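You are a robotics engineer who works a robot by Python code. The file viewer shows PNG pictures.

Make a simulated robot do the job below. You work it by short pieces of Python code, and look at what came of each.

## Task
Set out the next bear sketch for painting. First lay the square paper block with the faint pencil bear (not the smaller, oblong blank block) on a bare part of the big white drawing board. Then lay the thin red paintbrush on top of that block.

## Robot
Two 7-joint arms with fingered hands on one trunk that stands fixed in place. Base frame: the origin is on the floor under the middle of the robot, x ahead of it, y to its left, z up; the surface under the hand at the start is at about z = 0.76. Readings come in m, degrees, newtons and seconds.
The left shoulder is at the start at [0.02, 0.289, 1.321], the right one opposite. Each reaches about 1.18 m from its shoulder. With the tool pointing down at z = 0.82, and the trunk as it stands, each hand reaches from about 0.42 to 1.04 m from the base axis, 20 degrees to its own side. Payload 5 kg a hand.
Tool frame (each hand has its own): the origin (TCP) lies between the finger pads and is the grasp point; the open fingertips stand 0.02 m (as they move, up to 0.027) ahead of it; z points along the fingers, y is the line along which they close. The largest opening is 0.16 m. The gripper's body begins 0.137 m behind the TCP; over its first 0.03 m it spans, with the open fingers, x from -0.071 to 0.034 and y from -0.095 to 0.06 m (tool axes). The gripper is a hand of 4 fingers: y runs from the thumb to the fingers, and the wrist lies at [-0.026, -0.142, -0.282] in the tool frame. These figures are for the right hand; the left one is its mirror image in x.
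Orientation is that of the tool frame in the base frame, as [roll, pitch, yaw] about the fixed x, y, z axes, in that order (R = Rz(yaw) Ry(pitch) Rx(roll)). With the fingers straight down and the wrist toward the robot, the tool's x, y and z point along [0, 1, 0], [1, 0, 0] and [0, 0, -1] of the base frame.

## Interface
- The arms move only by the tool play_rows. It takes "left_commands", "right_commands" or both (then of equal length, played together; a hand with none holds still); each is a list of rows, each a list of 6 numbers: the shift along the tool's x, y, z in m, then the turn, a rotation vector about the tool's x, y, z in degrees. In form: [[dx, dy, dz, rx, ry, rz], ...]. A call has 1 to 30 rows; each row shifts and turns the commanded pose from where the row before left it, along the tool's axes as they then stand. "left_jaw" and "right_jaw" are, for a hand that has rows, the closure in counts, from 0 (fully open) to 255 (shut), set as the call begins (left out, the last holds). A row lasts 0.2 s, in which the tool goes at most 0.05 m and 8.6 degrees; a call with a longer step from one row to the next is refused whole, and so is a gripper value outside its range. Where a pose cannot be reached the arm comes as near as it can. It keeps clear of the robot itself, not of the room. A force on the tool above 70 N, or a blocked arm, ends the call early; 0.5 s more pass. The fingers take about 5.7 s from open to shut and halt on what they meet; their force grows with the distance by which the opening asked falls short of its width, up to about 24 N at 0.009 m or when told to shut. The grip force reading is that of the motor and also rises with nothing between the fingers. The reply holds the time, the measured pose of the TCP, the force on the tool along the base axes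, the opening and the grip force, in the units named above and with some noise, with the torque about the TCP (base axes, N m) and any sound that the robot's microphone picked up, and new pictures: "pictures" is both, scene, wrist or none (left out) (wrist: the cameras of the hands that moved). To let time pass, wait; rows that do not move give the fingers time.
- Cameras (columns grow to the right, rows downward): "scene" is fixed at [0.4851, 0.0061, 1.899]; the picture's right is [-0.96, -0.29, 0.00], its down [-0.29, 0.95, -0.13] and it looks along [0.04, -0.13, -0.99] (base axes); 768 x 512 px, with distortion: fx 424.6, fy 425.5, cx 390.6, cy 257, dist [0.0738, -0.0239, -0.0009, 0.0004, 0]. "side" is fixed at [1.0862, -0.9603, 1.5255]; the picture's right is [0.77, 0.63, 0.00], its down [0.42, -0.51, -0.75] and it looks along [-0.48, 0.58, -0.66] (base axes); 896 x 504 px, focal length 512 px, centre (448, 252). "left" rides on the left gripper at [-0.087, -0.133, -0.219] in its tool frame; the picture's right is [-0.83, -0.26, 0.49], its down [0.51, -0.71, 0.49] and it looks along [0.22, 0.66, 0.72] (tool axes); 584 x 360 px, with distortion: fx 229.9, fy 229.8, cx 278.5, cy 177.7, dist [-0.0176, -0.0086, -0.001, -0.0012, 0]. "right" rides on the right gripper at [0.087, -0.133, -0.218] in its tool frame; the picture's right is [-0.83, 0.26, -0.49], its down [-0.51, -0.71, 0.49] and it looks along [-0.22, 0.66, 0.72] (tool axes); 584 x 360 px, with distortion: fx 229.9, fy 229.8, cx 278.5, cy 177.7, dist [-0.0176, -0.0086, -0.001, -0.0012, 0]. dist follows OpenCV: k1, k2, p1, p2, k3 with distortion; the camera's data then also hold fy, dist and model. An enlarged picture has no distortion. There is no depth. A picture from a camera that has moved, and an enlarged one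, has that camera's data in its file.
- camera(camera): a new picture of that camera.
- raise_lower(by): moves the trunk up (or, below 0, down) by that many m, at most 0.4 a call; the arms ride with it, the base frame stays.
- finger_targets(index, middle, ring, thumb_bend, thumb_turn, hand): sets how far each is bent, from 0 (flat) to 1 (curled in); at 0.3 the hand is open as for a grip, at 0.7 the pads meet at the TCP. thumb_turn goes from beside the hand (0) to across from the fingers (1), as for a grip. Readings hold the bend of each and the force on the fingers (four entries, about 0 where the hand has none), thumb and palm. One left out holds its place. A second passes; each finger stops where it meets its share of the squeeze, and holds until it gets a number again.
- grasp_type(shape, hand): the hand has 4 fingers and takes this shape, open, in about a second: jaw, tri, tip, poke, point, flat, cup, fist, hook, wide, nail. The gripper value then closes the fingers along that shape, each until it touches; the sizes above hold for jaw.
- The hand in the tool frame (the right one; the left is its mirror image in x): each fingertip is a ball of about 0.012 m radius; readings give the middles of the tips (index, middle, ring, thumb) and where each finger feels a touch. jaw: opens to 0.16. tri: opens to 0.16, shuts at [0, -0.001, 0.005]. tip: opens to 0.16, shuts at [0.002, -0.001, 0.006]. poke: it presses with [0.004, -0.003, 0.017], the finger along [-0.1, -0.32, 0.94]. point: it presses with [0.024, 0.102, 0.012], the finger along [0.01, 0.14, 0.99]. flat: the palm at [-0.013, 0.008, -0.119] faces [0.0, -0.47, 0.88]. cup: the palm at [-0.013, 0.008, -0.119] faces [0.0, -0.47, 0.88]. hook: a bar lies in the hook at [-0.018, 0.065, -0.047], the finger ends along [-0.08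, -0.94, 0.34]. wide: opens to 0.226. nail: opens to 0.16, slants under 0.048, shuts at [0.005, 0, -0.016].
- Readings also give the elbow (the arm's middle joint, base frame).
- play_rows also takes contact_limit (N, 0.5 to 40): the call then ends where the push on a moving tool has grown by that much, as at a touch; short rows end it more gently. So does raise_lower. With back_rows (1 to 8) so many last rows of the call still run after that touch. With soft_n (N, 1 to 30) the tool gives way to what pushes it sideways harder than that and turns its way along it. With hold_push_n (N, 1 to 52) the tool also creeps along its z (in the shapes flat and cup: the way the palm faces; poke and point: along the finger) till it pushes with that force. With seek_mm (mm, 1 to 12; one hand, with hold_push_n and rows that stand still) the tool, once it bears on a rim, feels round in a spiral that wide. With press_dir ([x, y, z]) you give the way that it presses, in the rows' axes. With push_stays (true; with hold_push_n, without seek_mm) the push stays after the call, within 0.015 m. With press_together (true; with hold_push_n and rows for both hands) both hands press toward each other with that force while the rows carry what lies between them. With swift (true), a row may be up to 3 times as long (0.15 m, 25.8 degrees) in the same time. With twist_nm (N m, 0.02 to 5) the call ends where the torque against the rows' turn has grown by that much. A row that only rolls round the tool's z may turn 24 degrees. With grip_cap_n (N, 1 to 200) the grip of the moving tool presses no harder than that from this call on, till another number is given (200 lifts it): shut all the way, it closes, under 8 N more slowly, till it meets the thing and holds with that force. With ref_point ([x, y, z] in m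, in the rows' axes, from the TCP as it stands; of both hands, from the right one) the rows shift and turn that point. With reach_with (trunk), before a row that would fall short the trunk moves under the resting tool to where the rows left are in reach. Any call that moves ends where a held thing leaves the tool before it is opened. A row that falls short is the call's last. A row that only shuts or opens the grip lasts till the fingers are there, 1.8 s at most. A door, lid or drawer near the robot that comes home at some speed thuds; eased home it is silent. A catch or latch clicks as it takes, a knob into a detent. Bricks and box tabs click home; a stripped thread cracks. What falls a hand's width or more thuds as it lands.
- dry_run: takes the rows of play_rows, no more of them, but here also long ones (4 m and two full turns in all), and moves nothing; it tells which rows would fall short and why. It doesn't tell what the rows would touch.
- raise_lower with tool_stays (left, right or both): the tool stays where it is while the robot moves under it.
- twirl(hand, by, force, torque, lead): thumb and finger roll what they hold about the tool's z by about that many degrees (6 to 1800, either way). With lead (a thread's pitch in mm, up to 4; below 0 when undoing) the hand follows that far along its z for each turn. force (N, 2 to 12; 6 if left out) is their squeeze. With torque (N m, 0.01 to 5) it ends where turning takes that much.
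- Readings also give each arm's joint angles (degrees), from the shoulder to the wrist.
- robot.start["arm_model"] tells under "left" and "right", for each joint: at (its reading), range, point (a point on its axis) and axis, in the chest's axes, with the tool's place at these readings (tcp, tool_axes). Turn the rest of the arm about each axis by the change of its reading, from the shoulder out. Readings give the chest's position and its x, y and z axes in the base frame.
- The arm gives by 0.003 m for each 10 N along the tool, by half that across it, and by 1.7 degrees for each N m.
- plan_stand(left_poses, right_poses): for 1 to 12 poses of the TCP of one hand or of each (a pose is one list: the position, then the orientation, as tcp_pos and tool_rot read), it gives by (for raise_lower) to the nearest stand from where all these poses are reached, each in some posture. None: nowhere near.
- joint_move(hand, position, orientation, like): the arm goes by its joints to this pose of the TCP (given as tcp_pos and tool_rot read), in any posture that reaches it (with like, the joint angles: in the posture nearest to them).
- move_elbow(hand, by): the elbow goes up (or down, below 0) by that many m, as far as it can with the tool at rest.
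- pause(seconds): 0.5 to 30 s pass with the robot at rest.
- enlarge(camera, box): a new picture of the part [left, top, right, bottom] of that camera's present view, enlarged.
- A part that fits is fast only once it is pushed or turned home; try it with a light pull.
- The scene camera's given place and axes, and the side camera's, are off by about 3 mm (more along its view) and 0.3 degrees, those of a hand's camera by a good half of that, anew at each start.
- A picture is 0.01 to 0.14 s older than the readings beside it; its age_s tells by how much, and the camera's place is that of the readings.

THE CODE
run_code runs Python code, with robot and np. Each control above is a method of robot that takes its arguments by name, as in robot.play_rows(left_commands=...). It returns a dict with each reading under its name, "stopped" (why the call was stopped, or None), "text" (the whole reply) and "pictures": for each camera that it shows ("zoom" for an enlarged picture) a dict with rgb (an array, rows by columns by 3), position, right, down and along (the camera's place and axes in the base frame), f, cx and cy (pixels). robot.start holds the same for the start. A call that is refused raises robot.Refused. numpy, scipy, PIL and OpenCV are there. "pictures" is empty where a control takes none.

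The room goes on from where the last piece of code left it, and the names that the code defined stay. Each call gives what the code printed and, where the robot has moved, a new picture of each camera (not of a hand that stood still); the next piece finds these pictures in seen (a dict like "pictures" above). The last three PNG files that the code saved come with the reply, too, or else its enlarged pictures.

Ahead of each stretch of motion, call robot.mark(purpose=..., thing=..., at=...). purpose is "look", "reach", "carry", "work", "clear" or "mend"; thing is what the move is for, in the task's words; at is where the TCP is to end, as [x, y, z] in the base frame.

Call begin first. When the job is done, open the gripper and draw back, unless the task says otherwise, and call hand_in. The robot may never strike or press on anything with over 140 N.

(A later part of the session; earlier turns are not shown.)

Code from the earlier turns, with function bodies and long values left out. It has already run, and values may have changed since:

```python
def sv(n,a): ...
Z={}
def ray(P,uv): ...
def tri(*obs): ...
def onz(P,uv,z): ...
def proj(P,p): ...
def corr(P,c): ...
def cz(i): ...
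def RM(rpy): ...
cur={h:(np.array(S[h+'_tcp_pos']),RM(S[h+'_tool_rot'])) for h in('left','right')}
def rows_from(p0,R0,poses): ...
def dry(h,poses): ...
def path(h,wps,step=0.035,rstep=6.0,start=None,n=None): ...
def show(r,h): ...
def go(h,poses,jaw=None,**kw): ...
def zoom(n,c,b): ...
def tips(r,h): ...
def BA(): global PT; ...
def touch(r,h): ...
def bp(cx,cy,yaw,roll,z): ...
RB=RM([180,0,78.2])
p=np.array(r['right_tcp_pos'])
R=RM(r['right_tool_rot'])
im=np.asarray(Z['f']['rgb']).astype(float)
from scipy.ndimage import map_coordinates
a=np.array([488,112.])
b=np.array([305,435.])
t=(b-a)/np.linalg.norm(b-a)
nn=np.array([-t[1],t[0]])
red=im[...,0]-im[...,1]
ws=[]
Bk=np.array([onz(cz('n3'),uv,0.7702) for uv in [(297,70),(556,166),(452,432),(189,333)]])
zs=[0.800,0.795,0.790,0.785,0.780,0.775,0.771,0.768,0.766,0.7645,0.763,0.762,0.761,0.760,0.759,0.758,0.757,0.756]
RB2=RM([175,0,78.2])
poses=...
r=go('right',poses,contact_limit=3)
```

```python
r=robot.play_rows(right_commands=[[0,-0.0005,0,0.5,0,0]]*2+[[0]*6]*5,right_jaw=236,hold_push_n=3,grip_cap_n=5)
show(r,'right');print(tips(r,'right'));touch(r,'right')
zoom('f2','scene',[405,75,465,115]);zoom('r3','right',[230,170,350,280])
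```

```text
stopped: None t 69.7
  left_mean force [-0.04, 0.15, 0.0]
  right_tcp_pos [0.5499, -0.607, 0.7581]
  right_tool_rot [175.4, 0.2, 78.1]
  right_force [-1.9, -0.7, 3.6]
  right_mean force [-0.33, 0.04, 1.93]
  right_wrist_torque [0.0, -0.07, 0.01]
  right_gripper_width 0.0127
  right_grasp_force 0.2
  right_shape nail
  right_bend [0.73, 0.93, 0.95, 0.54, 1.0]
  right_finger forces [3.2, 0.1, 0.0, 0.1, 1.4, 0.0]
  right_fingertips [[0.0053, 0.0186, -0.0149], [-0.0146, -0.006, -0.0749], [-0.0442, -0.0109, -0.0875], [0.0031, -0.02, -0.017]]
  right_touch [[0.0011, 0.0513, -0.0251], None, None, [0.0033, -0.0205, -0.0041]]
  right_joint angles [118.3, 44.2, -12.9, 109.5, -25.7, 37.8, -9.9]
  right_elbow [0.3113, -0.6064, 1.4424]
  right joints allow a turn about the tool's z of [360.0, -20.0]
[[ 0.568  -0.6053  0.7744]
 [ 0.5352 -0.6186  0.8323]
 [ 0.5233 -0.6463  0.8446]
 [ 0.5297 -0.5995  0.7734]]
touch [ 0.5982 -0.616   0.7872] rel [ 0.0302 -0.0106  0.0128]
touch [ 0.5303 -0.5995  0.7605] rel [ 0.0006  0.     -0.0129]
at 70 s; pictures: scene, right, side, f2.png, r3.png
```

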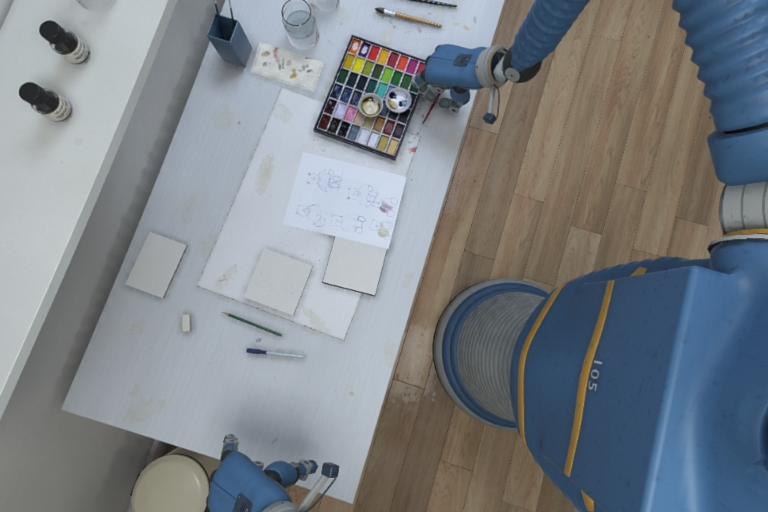

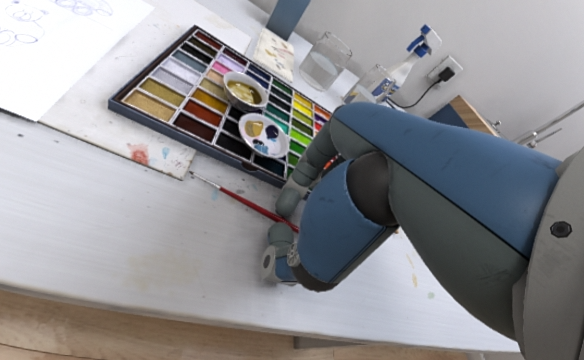

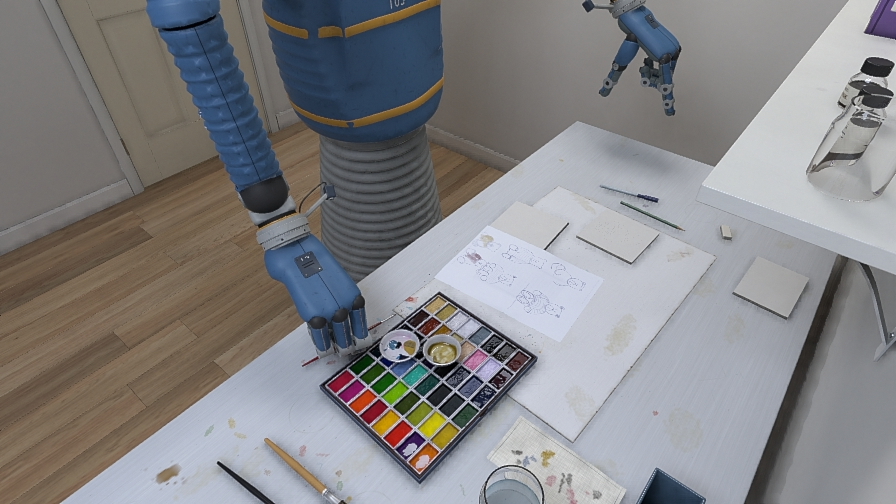

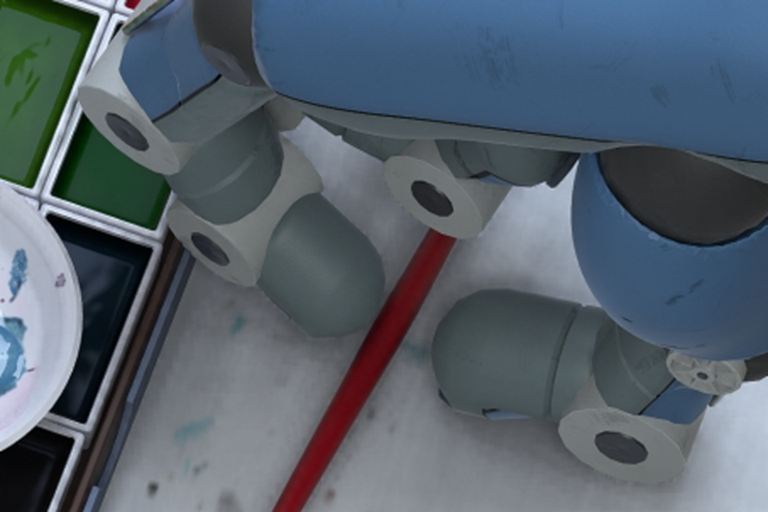

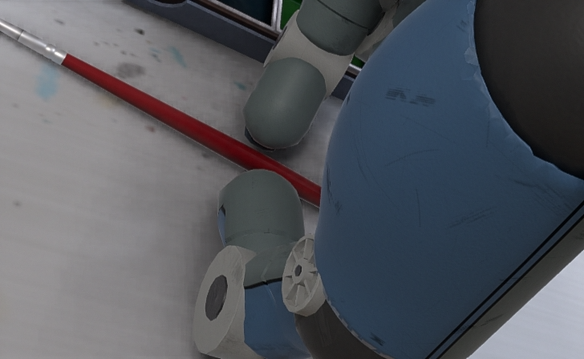

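```python
r=robot.play_rows(right_commands=[[0,-0.001,0.00015,1.1,0,0]]*3+[[0]*6]*7,right_jaw=255,hold_push_n=3,grip_cap_n=5)
show(r,'right');print(tips(r,'right'));touch(r,'right')
zoom('f2','scene',[395,65,475,130]);zoom('r3','right',[230,170,350,280])
```

```text
stopped: None t 71.9
  left_mean force [-0.03, 0.07, 0.1]
  right_tcp_pos [0.5482, -0.6071, 0.7585]
  right_tool_rot [179.1, -0.1, 78.0]
  right_force [1.5, -0.2, 3.4]
  right_mean force [0.94, 0.13, 2.9]
  right_wrist_torque [0.04, -0.03, 0.01]
  right_gripper_width 0.0
  right_grasp_force 4.7
  right_shape nail
  right_bend [0.74, 1.0, 1.0, 0.6, 1.0]
  right_finger forces [6.8, 0.1, 0.0, 0.0, 4.3, 0.0]
  right_fingertips [[0.0075, 0.0113, -0.0153], [-0.0154, -0.0044, -0.0894], [-0.0442, -0.0083, -0.1008], [0.0034, -0.0143, -0.0175]]
  right_touch [[0.006, 0.0026, -0.0033], None, None, [-0.003, -0.004, -0.0048]]
  right_joint angles [119.4, 43.3, -13.1, 108.3, -25.4, 32.2, -8.7]
  right_elbow [0.318, -0.5987, 1.4527]
  right joints allow a turn about the tool's z of [70.0, -20.0]
[[ 0.5606 -0.6021  0.774 ]
 [ 0.5393 -0.6211  0.8478]
 [ 0.5293 -0.6485  0.8591]
 [ 0.5346 -0.6008  0.7758]]
touch [ 0.5519 -0.6018  0.7619] rel [-0.0086  0.0003 -0.0121]
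touch [ 0.5436 -0.6092  0.7632] rel [ 0.0089 -0.0084 -0.0125]
at 72 s; pictures: scene, right, side, f2.png, r3.png
```

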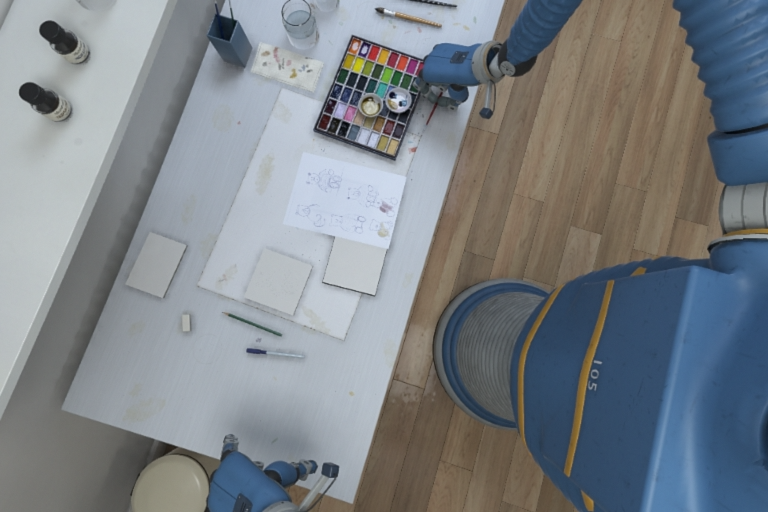

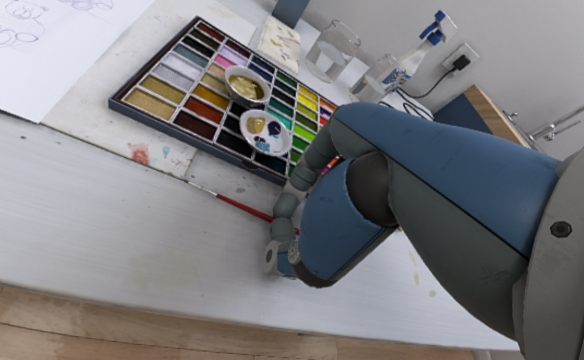

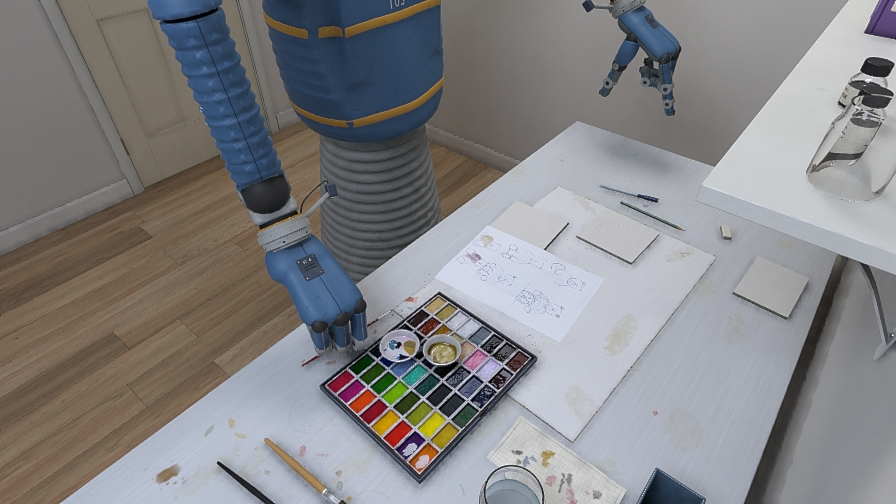

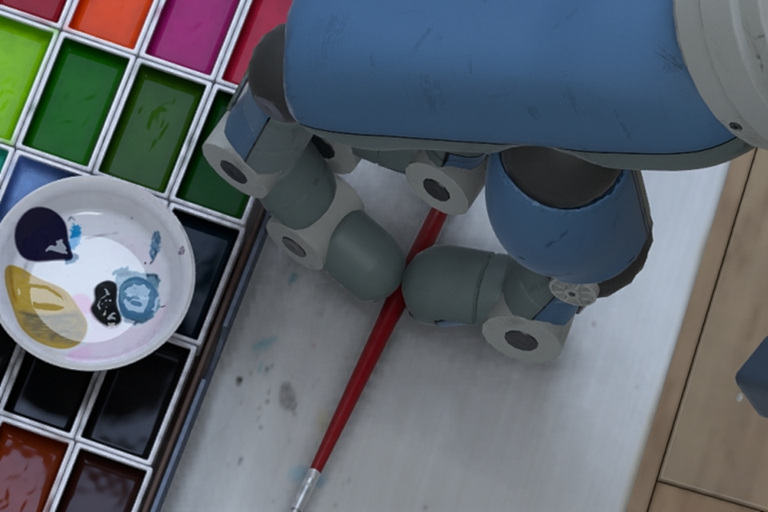

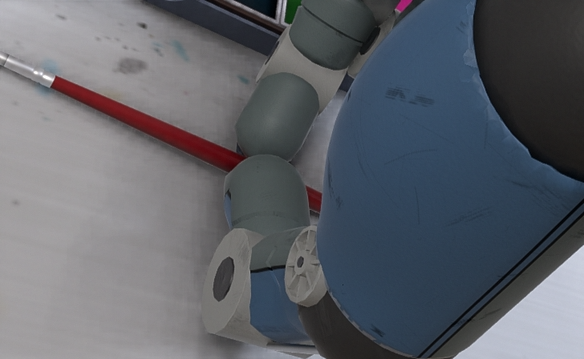

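```python
robot.mark(purpose='carry',thing='thin red paintbrush',at=[0.807,0.004,0.770])
cur['right']=(np.array(r['right_tcp_pos']),RM(r['right_tool_rot']))
p,R=cur['right']
r=go('right',[(p+[0,0,dz],R) for dz in (0.003,0.009,0.017,0.025)])
print(tips(r,'right'));touch(r,'right')
zoom('f2','scene',[385,50,485,135]);zoom('e2','side',[280,280,420,380]);zoom('r3','right',[170,150,350,280])
cur['right']=(np.array(r['right_tcp_pos']),RM(r['right_tool_rot']))
for yaw in (90,105,120,130): dry('right',[([0.55,-0.59,0.84],RM([179,0,80])),([0.807,0.004,0.82],RM([179,0,yaw])),([0.807,0.004,0.768],RM([179,0,yaw]))])
```

```text
stopped: None t 73.3
  right_tcp_pos [0.5467, -0.607, 0.7825]
  right_tool_rot [179.1, 0.0, 78.1]
  right_force [0.2, 0.1, -0.5]
  right_wrist_torque [-0.04, 0.01, 0.02]
  right_gripper_width 0.0
  right_grasp_force 4.0
  right_shape nail
  right_bend [0.74, 1.0, 1.0, 0.6, 1.0]
  right_finger forces [3.4, 0.0, 0.1, 0.0, 3.2, 0.1]
  right_fingertips [[0.0075, 0.0113, -0.0153], [-0.0154, -0.0044, -0.0894], [-0.0442, -0.0083, -0.1008], [0.0026, -0.0145, -0.0177]]
  right_touch [[0.002, 0.0025, -0.007], None, None, [0.0011, -0.0041, -0.007]]
  right_joint angles [123.5, 42.4, -15.6, 110.6, -25.2, 31.3, -8.8]
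  right_elbow [0.3083, -0.5966, 1.4718]
  right joints allow a turn about the tool's z of [70.0, -30.0]
[[ 0.5591 -0.6019  0.798 ]
 [ 0.5378 -0.6209  0.8718]
 [ 0.5279 -0.6482  0.8832]
 [ 0.5328 -0.6014  0.8   ]]
touch [ 0.5495 -0.6055  0.7895] rel [-0.0096 -0.0036 -0.0084]
touch [ 0.5428 -0.6051  0.7894] rel [ 0.01   -0.0036 -0.0105]
every row is in reach
right fingertips at the last pose, as now bent (base frame): [[0.816, 0.012, 0.779], [0.8, -0.01, 0.853], [0.796, -0.04, 0.865], [0.791, 0.008, 0.782]]
every row is in reach
right fingertips at the last pose, as now bent (base frame): [[0.814, 0.015, 0.779], [0.804, -0.01, 0.853], [0.808, -0.04, 0.865], [0.791, 0.004, 0.782]]
every row is in reach
right fingertips at the last pose, as now bent (base frame): [[0.811, 0.017, 0.779], [0.809, -0.01, 0.853], [0.82, -0.038, 0.865], [0.792, 0.001, 0.782]]
every row is in reach
right fingertips at the last pose, as now bent (base frame): [[0.809, 0.017, 0.779], [0.811, -0.01, 0.853], [0.827, -0.035, 0.865], [0.793, -0.002, 0.782]]
at 73 s; pictures: scene, right, side, f2.png, e2.png, r3.png
```

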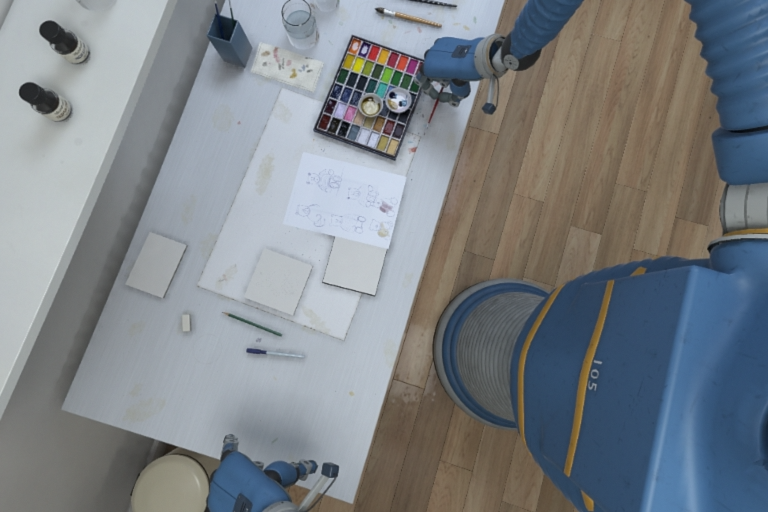

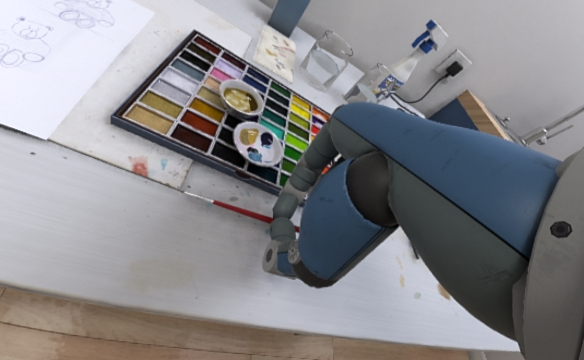

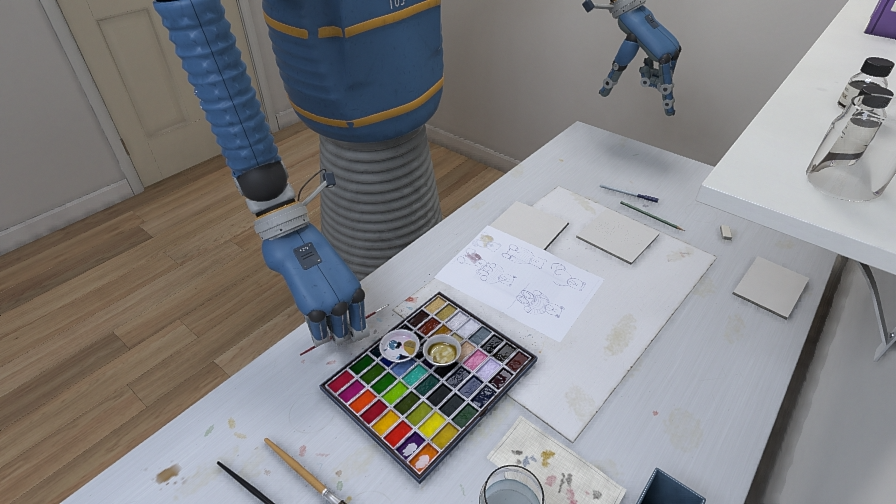

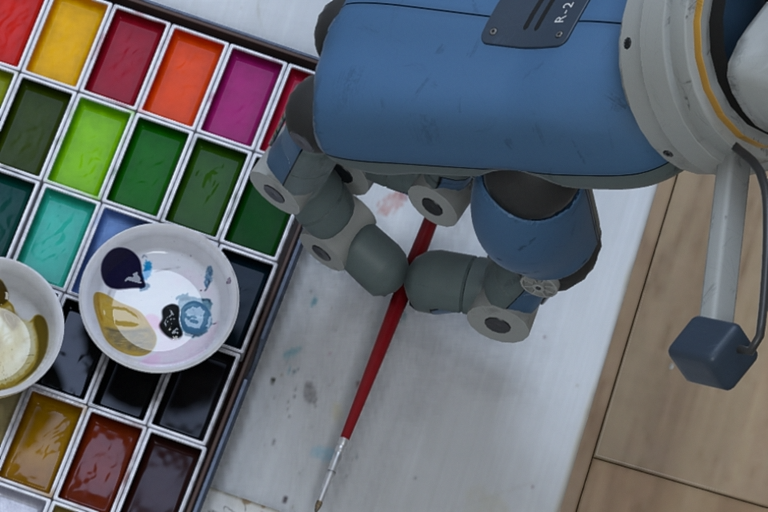

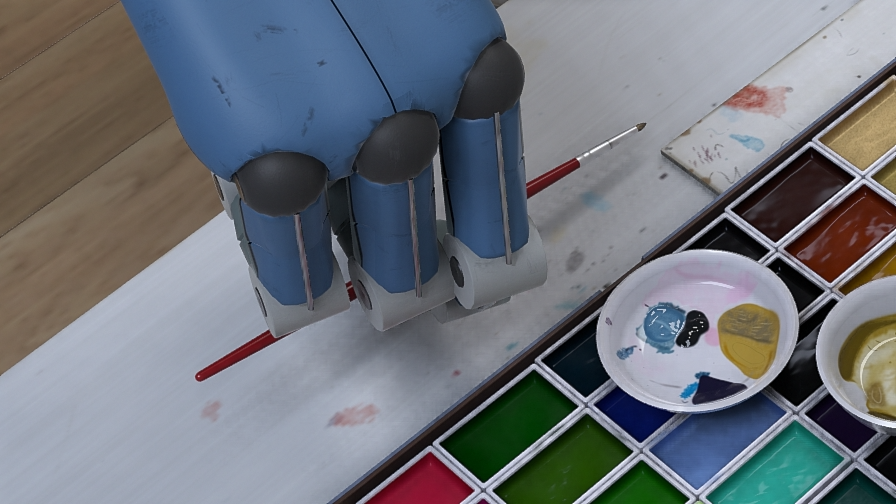

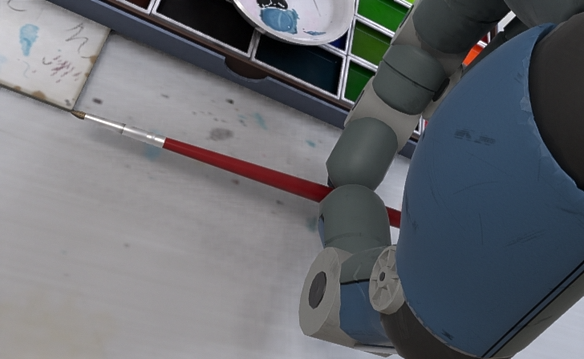

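```python
p,R=cur['right']
tp=tri((cz('f2'),(316,511)),(cz('e2'),(647,124)),(cz('r3'),(70,112)));fe=tri((cz('f2'),(345,438)),(cz('e2'),(578,163)),(cz('r3'),(165,143)));print(tp,fe)
tp=tp[0];fe=fe[0]
o,d=ray(cz('e2'),(197,378));ss=np.linspace(0.9,1.05,3001);pts=o+ss[:,None]*d
g=p+R.apply([0.002,-0.0008,-0.007]);u=(tp-g)/np.linalg.norm(tp-g)
en=pts[np.argmin(np.linalg.norm(np.cross(pts-g,u),axis=1))];print('end',en,np.linalg.norm(en-tp))
tl=R.inv().apply(np.array([tp,fe,en])-p);print(tl)
ub=(tl[0]-tl[2]);ub/=np.linalg.norm(ub);print('dir in tool',ub,np.degrees(np.arctan2(ub[1],ub[0])),np.degrees(np.arcsin(ub[2])))
yawP=132.2+np.degrees(np.arctan2(ub[1],ub[0]));print(yawP)
assert 115<yawP<135 and abs(ub[2])<0.06
RP=RM([179.6,-np.degrees(np.arcsin(ub[2]))+0.6,yawP]);print('brush dir',RP.apply(ub))
PP=np.array([0.8073,0.0077,0])-RP.apply([0.008,-0.001,0])*[1,1,0];print(PP)
poses=path('right',[([0.549,-0.595,0.83],RM([179.2,0,79.5])),([0.65,-0.33,0.87],RM([179.4,0,100])),([PP[0]-0.012,PP[1]-0.025,0.835],RP),([PP[0],PP[1],0.792],RP)],step=0.036,rstep=5)
print(len(poses));dry('right',poses)
r=go('right',poses);print(tips(r,'right'));touch(r,'right')
zoom('f2','scene',[225,235,335,330]);zoom('e2','side',[545,175,695,280]);zoom('r3','right',[170,150,350,280])
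```

```text
(array([ 0.5545, -0.4937,  0.773 ]), [np.float64(0.00035576810241433966), np.float64(0.00030660160343739623), np.float64(0.0001556155409747702)]) (array([ 0.5517, -0.5288,  0.7779]), [np.float64(0.0002586298015201828), np.float64(0.0005691230912055782), np.float64(0.00044435480742700915)])
end [ 0.5396 -0.6963  0.803 ] 0.20532309487918204
[[ 0.1125 -0.0159  0.0093]
 [ 0.0776 -0.0113  0.0044]
 [-0.0888  0.0117 -0.0203]]
dir in tool [ 0.9804 -0.1347  0.144 ] -7.820583509009628 8.280925675787262
124.37941649099037
Traceback (most recent call last):
  File "code35", line 11, in <module>
    assert 115<yawP<135 and abs(ub[2])<0.06
           ^^^^^^^^^^^^^^^^^^^^^^^^^^^^^^^^
AssertionError
at 73 s; pictures: none, as the robot has not moved
```

```python
import time
time.sleep(2)
zoom('f2','scene',[385,55,485,140]);zoom('e2','side',[280,280,420,380]);zoom('r3','right',[170,150,350,280])
```

```text
at 73 s; pictures: f2.png, e2.png, r3.png
```

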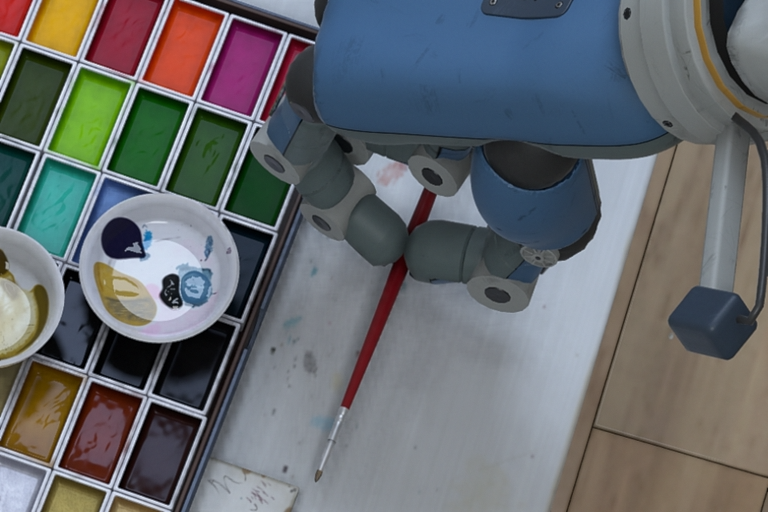

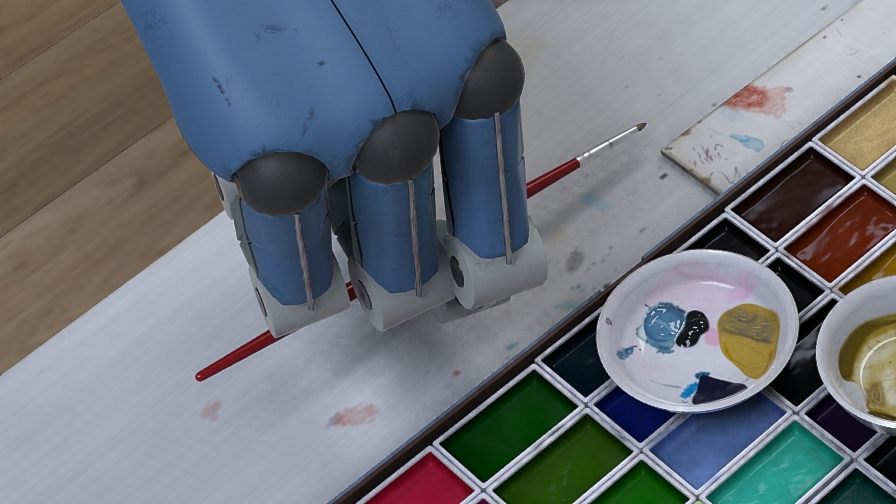

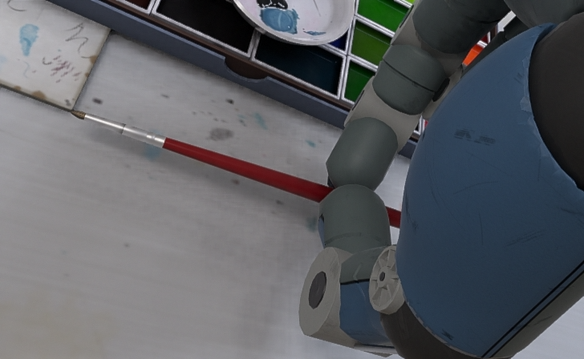

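```python
RP=RM([179.6,-7.2,yawP]);print('brush dir',RP.apply(ub))
PP=np.array([0.8073,0.0077,0])-RP.apply([0.008,-0.0016,-0.006])*[1,1,0];print(PP)
poses=path('right',[([0.549,-0.595,0.83],RM([179.2,-2,79.5])),([0.65,-0.33,0.865],RM([179.4,-5,100])),([PP[0]-0.012,PP[1]-0.025,0.835],RP),([PP[0],PP[1],0.790],RP)],step=0.036,rstep=5)
print(len(poses));t=robot.dry_run(right_commands=rows_from(*cur['right'],poses+[([PP[0],PP[1],0.766],RP)]))['text'];print(t)
assert t.startswith('every row')
r=go('right',poses);print(tips(r,'right'));touch(r,'right')
zoom('f2','scene',[225,235,335,330]);zoom('e2','side',[545,175,695,280]);zoom('r3','right',[170,150,350,280])
```

```text
brush dir [-0.6698  0.7423 -0.0209]
[0.8127 0.0027 0.    ]
27
every row is in reach
right fingertips at the last pose, as now bent (base frame): [[0.817, 0.014, 0.778], [0.822, -0.02, 0.849], [0.837, -0.048, 0.857], [0.799, -0.003, 0.781]]
stopped: None t 79.5
  right_tcp_pos [0.8131, 0.0063, 0.7876]
  right_tool_rot [179.8, -7.1, 124.5]
  right_force [-0.1, 1.0, -0.1]
  right_wrist_torque [-0.01, 0.04, 0.02]
  right_gripper_width 0.0
  right_grasp_force 5.3
  right_shape nail
  right_bend [0.74, 1.0, 1.0, 0.61, 1.0]
  right_finger forces [4.2, 0.0, 0.0, 0.0, 3.8, 0.0]
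  right_fingertips [[0.0075, 0.0113, -0.0153], [-0.0154, -0.0044, -0.0894], [-0.0442, -0.0083, -0.1008], [0.0035, -0.0134, -0.0166]]
  right_touch [[0.0021, 0.0025, -0.0063], None, None, [0.0025, -0.0034, -0.0089]]
  right_joint angles [97.2, 4.3, 32.0, 65.4, -28.8, -7.3, -12.0]
  right_elbow [0.4684, -0.3049, 1.3486]
  right joints allow a turn about the tool's z of [30.0, -40.0]
[[ 0.8192  0.0172  0.8037]
 [ 0.8241 -0.0181  0.8744]
 [ 0.8379 -0.045   0.8821]
 [ 0.8012 -0.0001  0.8045]]
touch [0.8144 0.0088 0.7941] rel [-0.0048 -0.0085 -0.0096]
touch [0.8095 0.0055 0.7967] rel [ 0.0083  0.0056 -0.0077]
at 80 s; pictures: scene, right, side, f2.png, e2.png, r3.png
```

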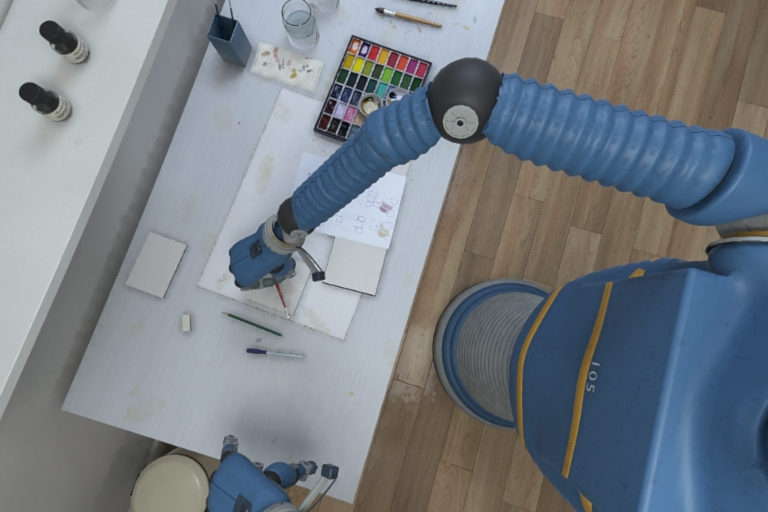

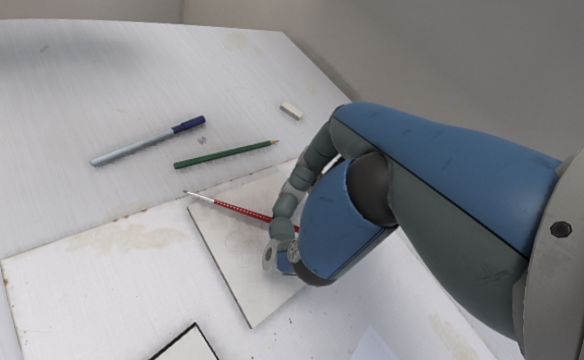

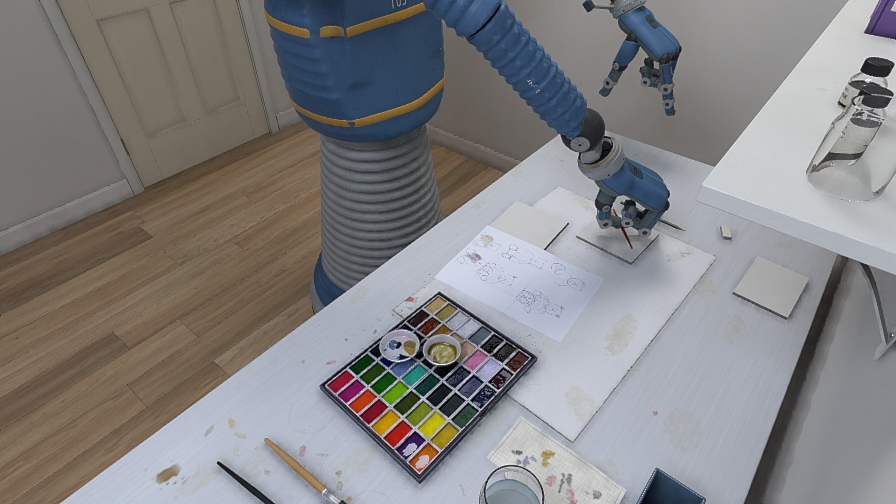

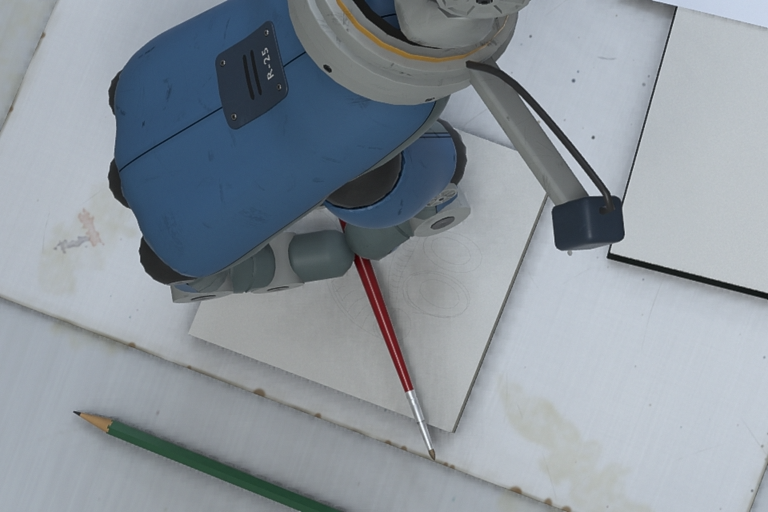

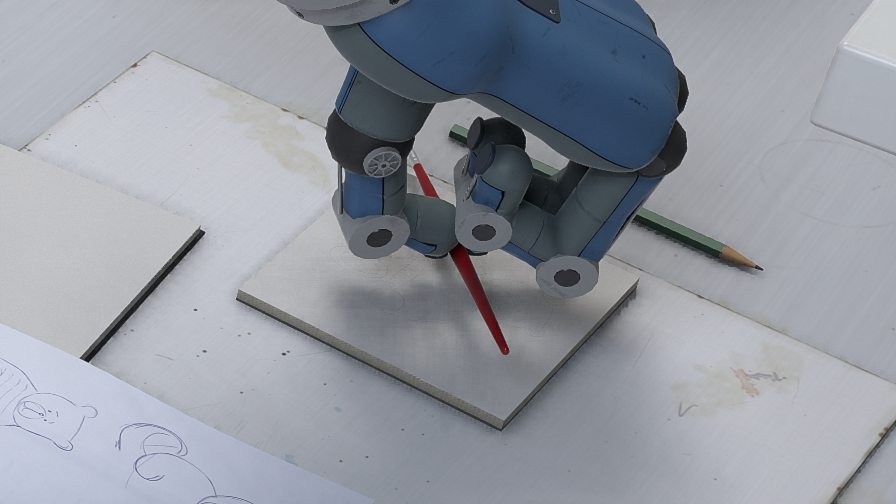

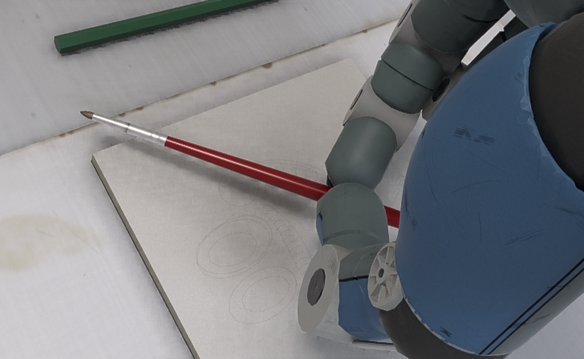

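```python
print(tri((cz('f2'),(435,461)),(cz('r3'),(79,112))),tri((cz('f2'),(409,390)),(cz('r3'),(166,142)),(cz('e2'),(417,164))))
cur['right']=(np.array(r['right_tcp_pos']),RP)
zs=[0.784,0.780,0.777,0.7745,0.7728,0.7715,0.7705,0.7697,0.769,0.7683,0.7676,0.7669,0.7662,0.7655]
p0=cur['right'][0]
poses=[(np.r_[p0[:2]+(PP[:2]-[0.001,0]-p0[:2])*min(1,(i+1)/3),z],RP) for i,z in enumerate(zs)]
r=go('right',poses,contact_limit=2);print(tips(r,'right'));touch(r,'right')
zoom('f2','scene',[225,235,335,330]);zoom('e2','side',[570,205,670,270]);zoom('r3','right',[170,150,350,280])
```

```text
(array([0.7423, 0.0961, 0.7765]), [np.float64(0.00057920436590425), np.float64(0.000579204365904249)]) (array([0.7628, 0.0665, 0.7863]), [np.float64(0.0010063431745925115), np.float64(0.0016848125054600928), np.float64(0.0008144207127346709)])
stopped: stopped in row 12 (right hand): the force on the tool changed by as much as was asked; the commanded pose now lies on the row's line, as far along as the tool got t 82.5
  right_tcp_pos [0.8092, -0.0014, 0.7667]
  right_tool_rot [179.8, -7.1, 124.5]
  right_force [0.2, -0.1, 0.7]
  right_wrist_torque [0.01, 0.0, -0.01]
  right_gripper_width 0.0
  right_grasp_force 5.1
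  right_shape nail
  right_bend [0.75, 1.0, 1.0, 0.61, 1.0]
  right_finger forces [5.1, 0.0, 0.1, 0.0, 5.1, 0.0]
  right_fingertips [[0.0075, 0.0113, -0.0153], [-0.0154, -0.0044, -0.0894], [-0.0442, -0.0083, -0.1008], [0.0035, -0.0134, -0.0166]]
  right_touch [[0.0022, 0.0012, -0.0071], None, None, [0.0024, -0.0027, -0.0082]]
  right_joint angles [95.0, 4.9, 32.5, 64.4, -29.2, -6.6, -13.2]
  right_elbow [0.4689, -0.3108, 1.3314]
  right joints allow a turn about the tool's z of [30.0, -40.0]
  stopped in row 12 (right hand) the force on the tool changed by as much as was asked; the commanded pose now lies on the row's line, as far along as the tool got
[[ 0.8153  0.0095  0.7828]
 [ 0.8202 -0.0258  0.8535]
 [ 0.834  -0.0527  0.8612]
 [ 0.7973 -0.0078  0.7836]]
touch [0.8094 0.0003 0.774 ] rel [-0.0059 -0.0092 -0.0088]
touch [ 0.8062 -0.0018  0.7751] rel [ 0.0089  0.006  -0.0084]
at 82 s; pictures: scene, right, side, f2.png, e2.png, r3.png
```

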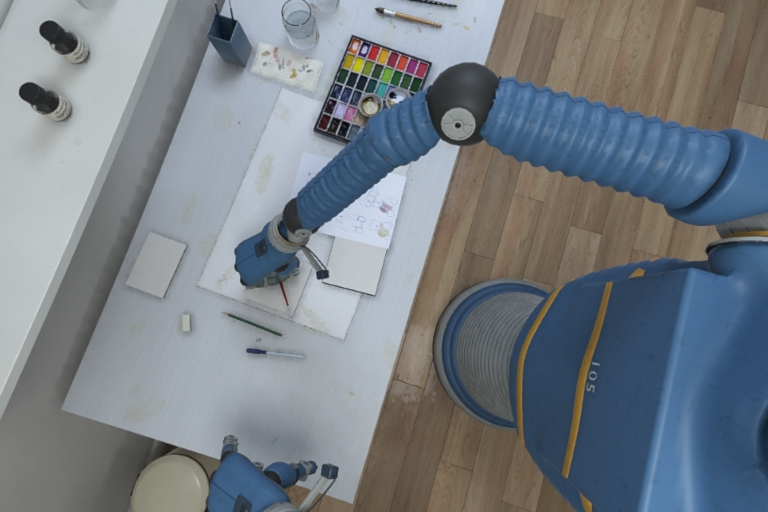

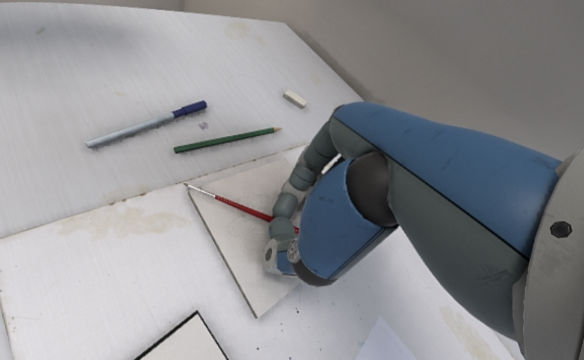

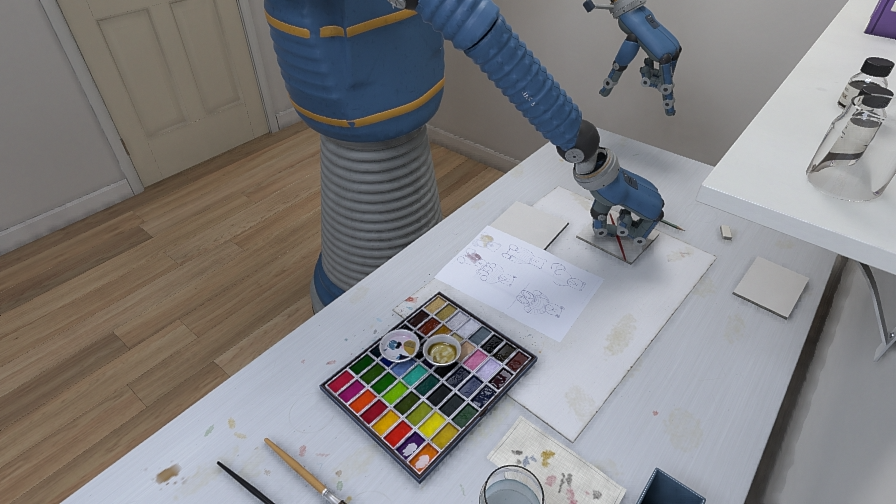

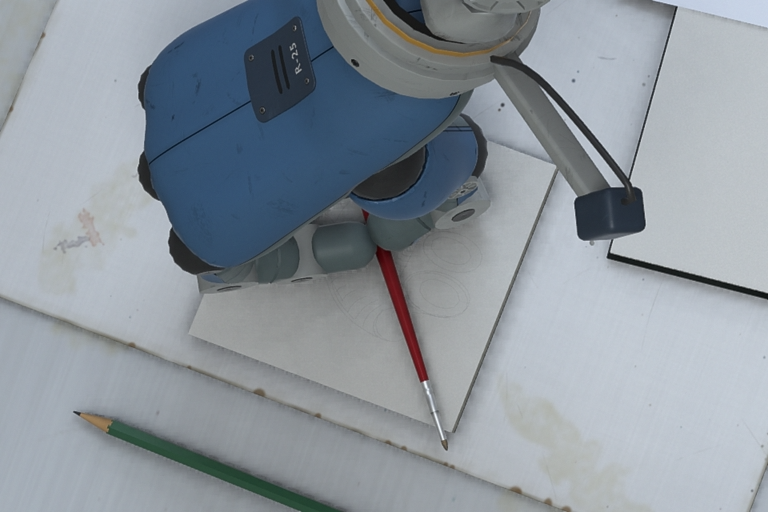

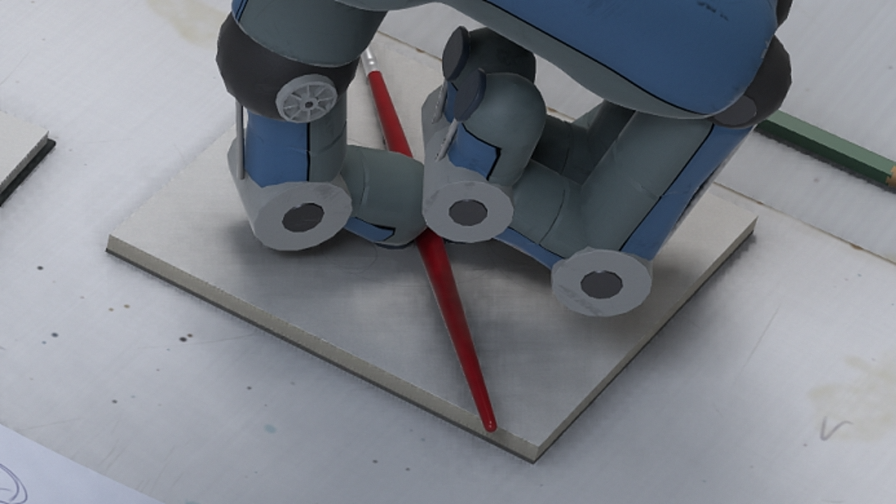

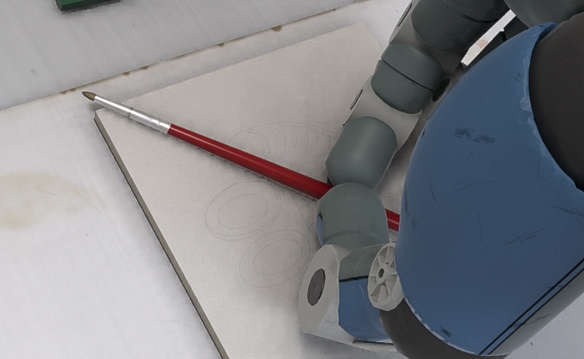

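```python
robot.mark(purpose='clear',thing='thin red paintbrush',at=[0.66,-0.36,0.95])
p,R=cur['right']
r=go('right',[(p+[0,0,dz],R) for dz in (0.0003,0.0006,0.0008,0.001,0.001,0.001)],jaw=216);print(tips(r,'right'));touch(r,'right')
zoom('f2','scene',[225,235,335,330]);zoom('e2','side',[570,205,670,270]);zoom('r3','right',[170,150,350,280])
```

```text
stopped: None t 85.0
  left_mean force [-0.57, -0.1, -0.34]
  right_tcp_pos [0.8102, -0.0, 0.7677]
  right_tool_rot [179.8, -7.0, 124.5]
  right_force [-0.2, -0.2, -0.2]
  right_mean force [0.05, 0.05, 0.1]
  right_wrist_torque [-0.01, -0.04, -0.01]
  right_gripper_width 0.0247
  right_grasp_force 0.1
  right_shape nail
  right_bend [0.72, 0.93, 0.95, 0.5, 1.0]
  right_finger forces [0.0, 0.0, 0.0, 0.1, 0.1, 0.0]
  right_fingertips [[0.0047, 0.0247, -0.0153], [-0.015, -0.0053, -0.0732], [-0.0453, -0.0114, -0.0869], [0.0031, -0.0255, -0.0174]]
  right_joint angles [95.0, 4.9, 32.5, 64.3, -29.2, -6.7, -13.2]
  right_elbow [0.4698, -0.3077, 1.3315]
  right joints allow a turn about the tool's z of [30.0, -40.0]
[[ 0.8289  0.0163  0.7835]
 [ 0.8191 -0.0228  0.8385]
 [ 0.832  -0.0524  0.8484]
 [ 0.7886 -0.0137  0.7853]]
at 85 s; pictures: scene, right, side, f2.png, e2.png, r3.png
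```

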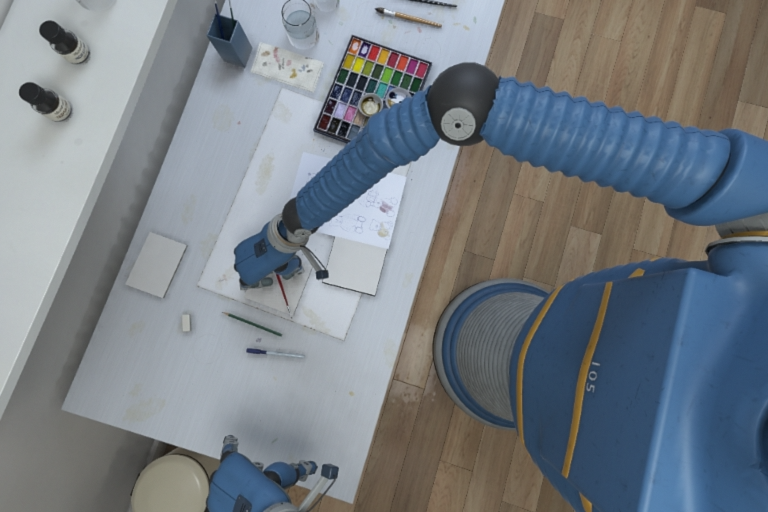

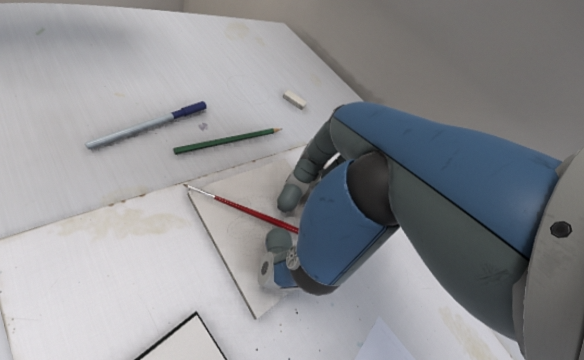

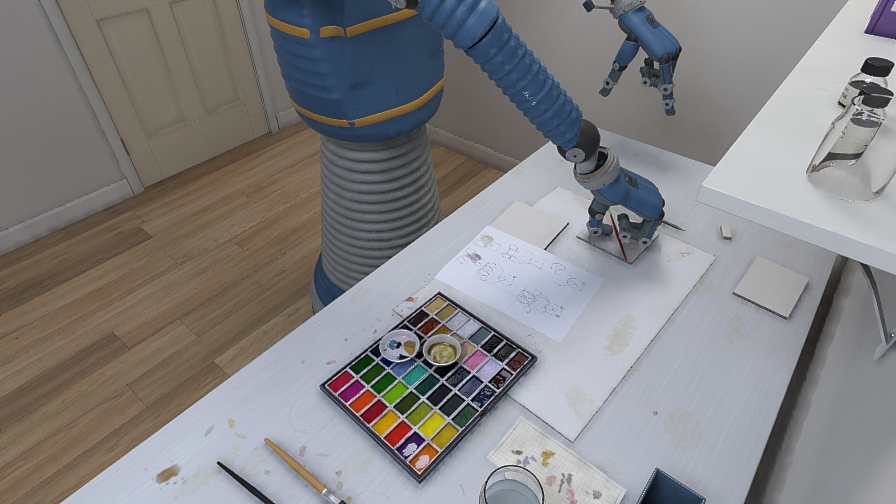

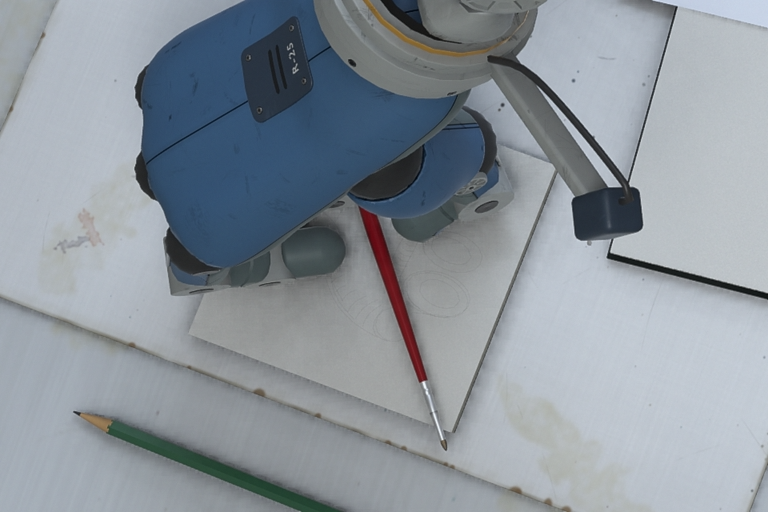

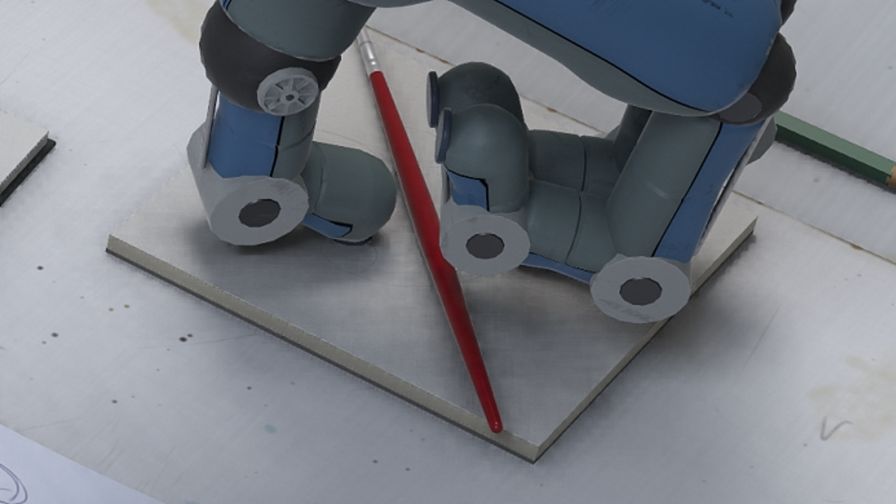

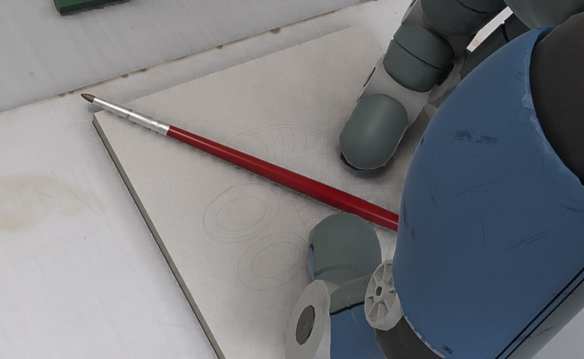

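```python
p,R=cur['right']
r=go('right',[(p+[0,0,dz],R) for dz in (0.006,0.018,0.034,0.048)])
r=go('right',path('right',[([0.785,-0.06,0.885],RM([180,-4,118])),([0.66,-0.36,0.95],RM([180,0,98]))],n=20),jaw=0)
zoom('f2','scene',[225,235,335,330]);zoom('e2','side',[560,195,680,275])
a=np.asarray(robot.start['pictures']['side']['rgb']).astype(float);b=np.asarray(robot.camera(camera='side')['pictures']['side']['rgb']).astype(float)
sv('diff.png',np.clip(np.abs(a-b*a.mean()/b.mean())*3,0,255))
```

```text
stopped: None t 86.3
  right_tcp_pos [0.8111, 0.0004, 0.8164]
  right_tool_rot [179.8, -7.1, 124.5]
  right_force [-0.4, 1.1, -0.1]
  right_wrist_torque [-0.08, 0.01, 0.0]
  right_gripper_width 0.0248
  right_grasp_force 0.0
  right_shape nail
  right_bend [0.72, 0.93, 0.95, 0.5, 1.0]
  right_finger forces [0.0, 0.0, 0.0, 0.0, 0.0, 0.1]
  right_fingertips [[0.0047, 0.0247, -0.0153], [-0.015, -0.0053, -0.0732], [-0.0453, -0.0114, -0.0869], [0.0031, -0.0255, -0.0174]]
  right_joint angles [100.9, 5.0, 31.1, 69.1, -28.0, -7.0, -11.4]
  right_elbow [0.4654, -0.3079, 1.3746]
  right joints allow a turn about the tool's z of [30.0, -50.0]
stopped: None t 90.7
  right_tcp_pos [0.6595, -0.3591, 0.9513]
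  right_tool_rot [-179.8, -0.3, 98.1]
  right_force [0.5, -0.2, 0.6]
  right_wrist_torque [0.05, -0.01, -0.01]
  right_gripper_width 0.1447
  right_grasp_force 0.0
  right_shape nail
  right_bend [0.3, 0.93, 0.95, 0.33, 0.97]
  right_finger forces [0.0, 0.0, 0.1, 0.0, 0.0, 0.0]
  right_fingertips [[0.0009, 0.0908, 0.0041], [-0.015, -0.0053, -0.0732], [-0.0453, -0.0114, -0.0869], [0.0, -0.0936, 0.0031]]
  right_joint angles [137.1, 17.6, -3.8, 115.9, -20.8, 15.6, -4.2]
  right_elbow [0.3341, -0.4285, 1.6055]
  right joints allow a turn about the tool's z of [50.0, -200.0]
at 92 s; pictures: scene, right, side, f2.png, e2.png, diff.png
```

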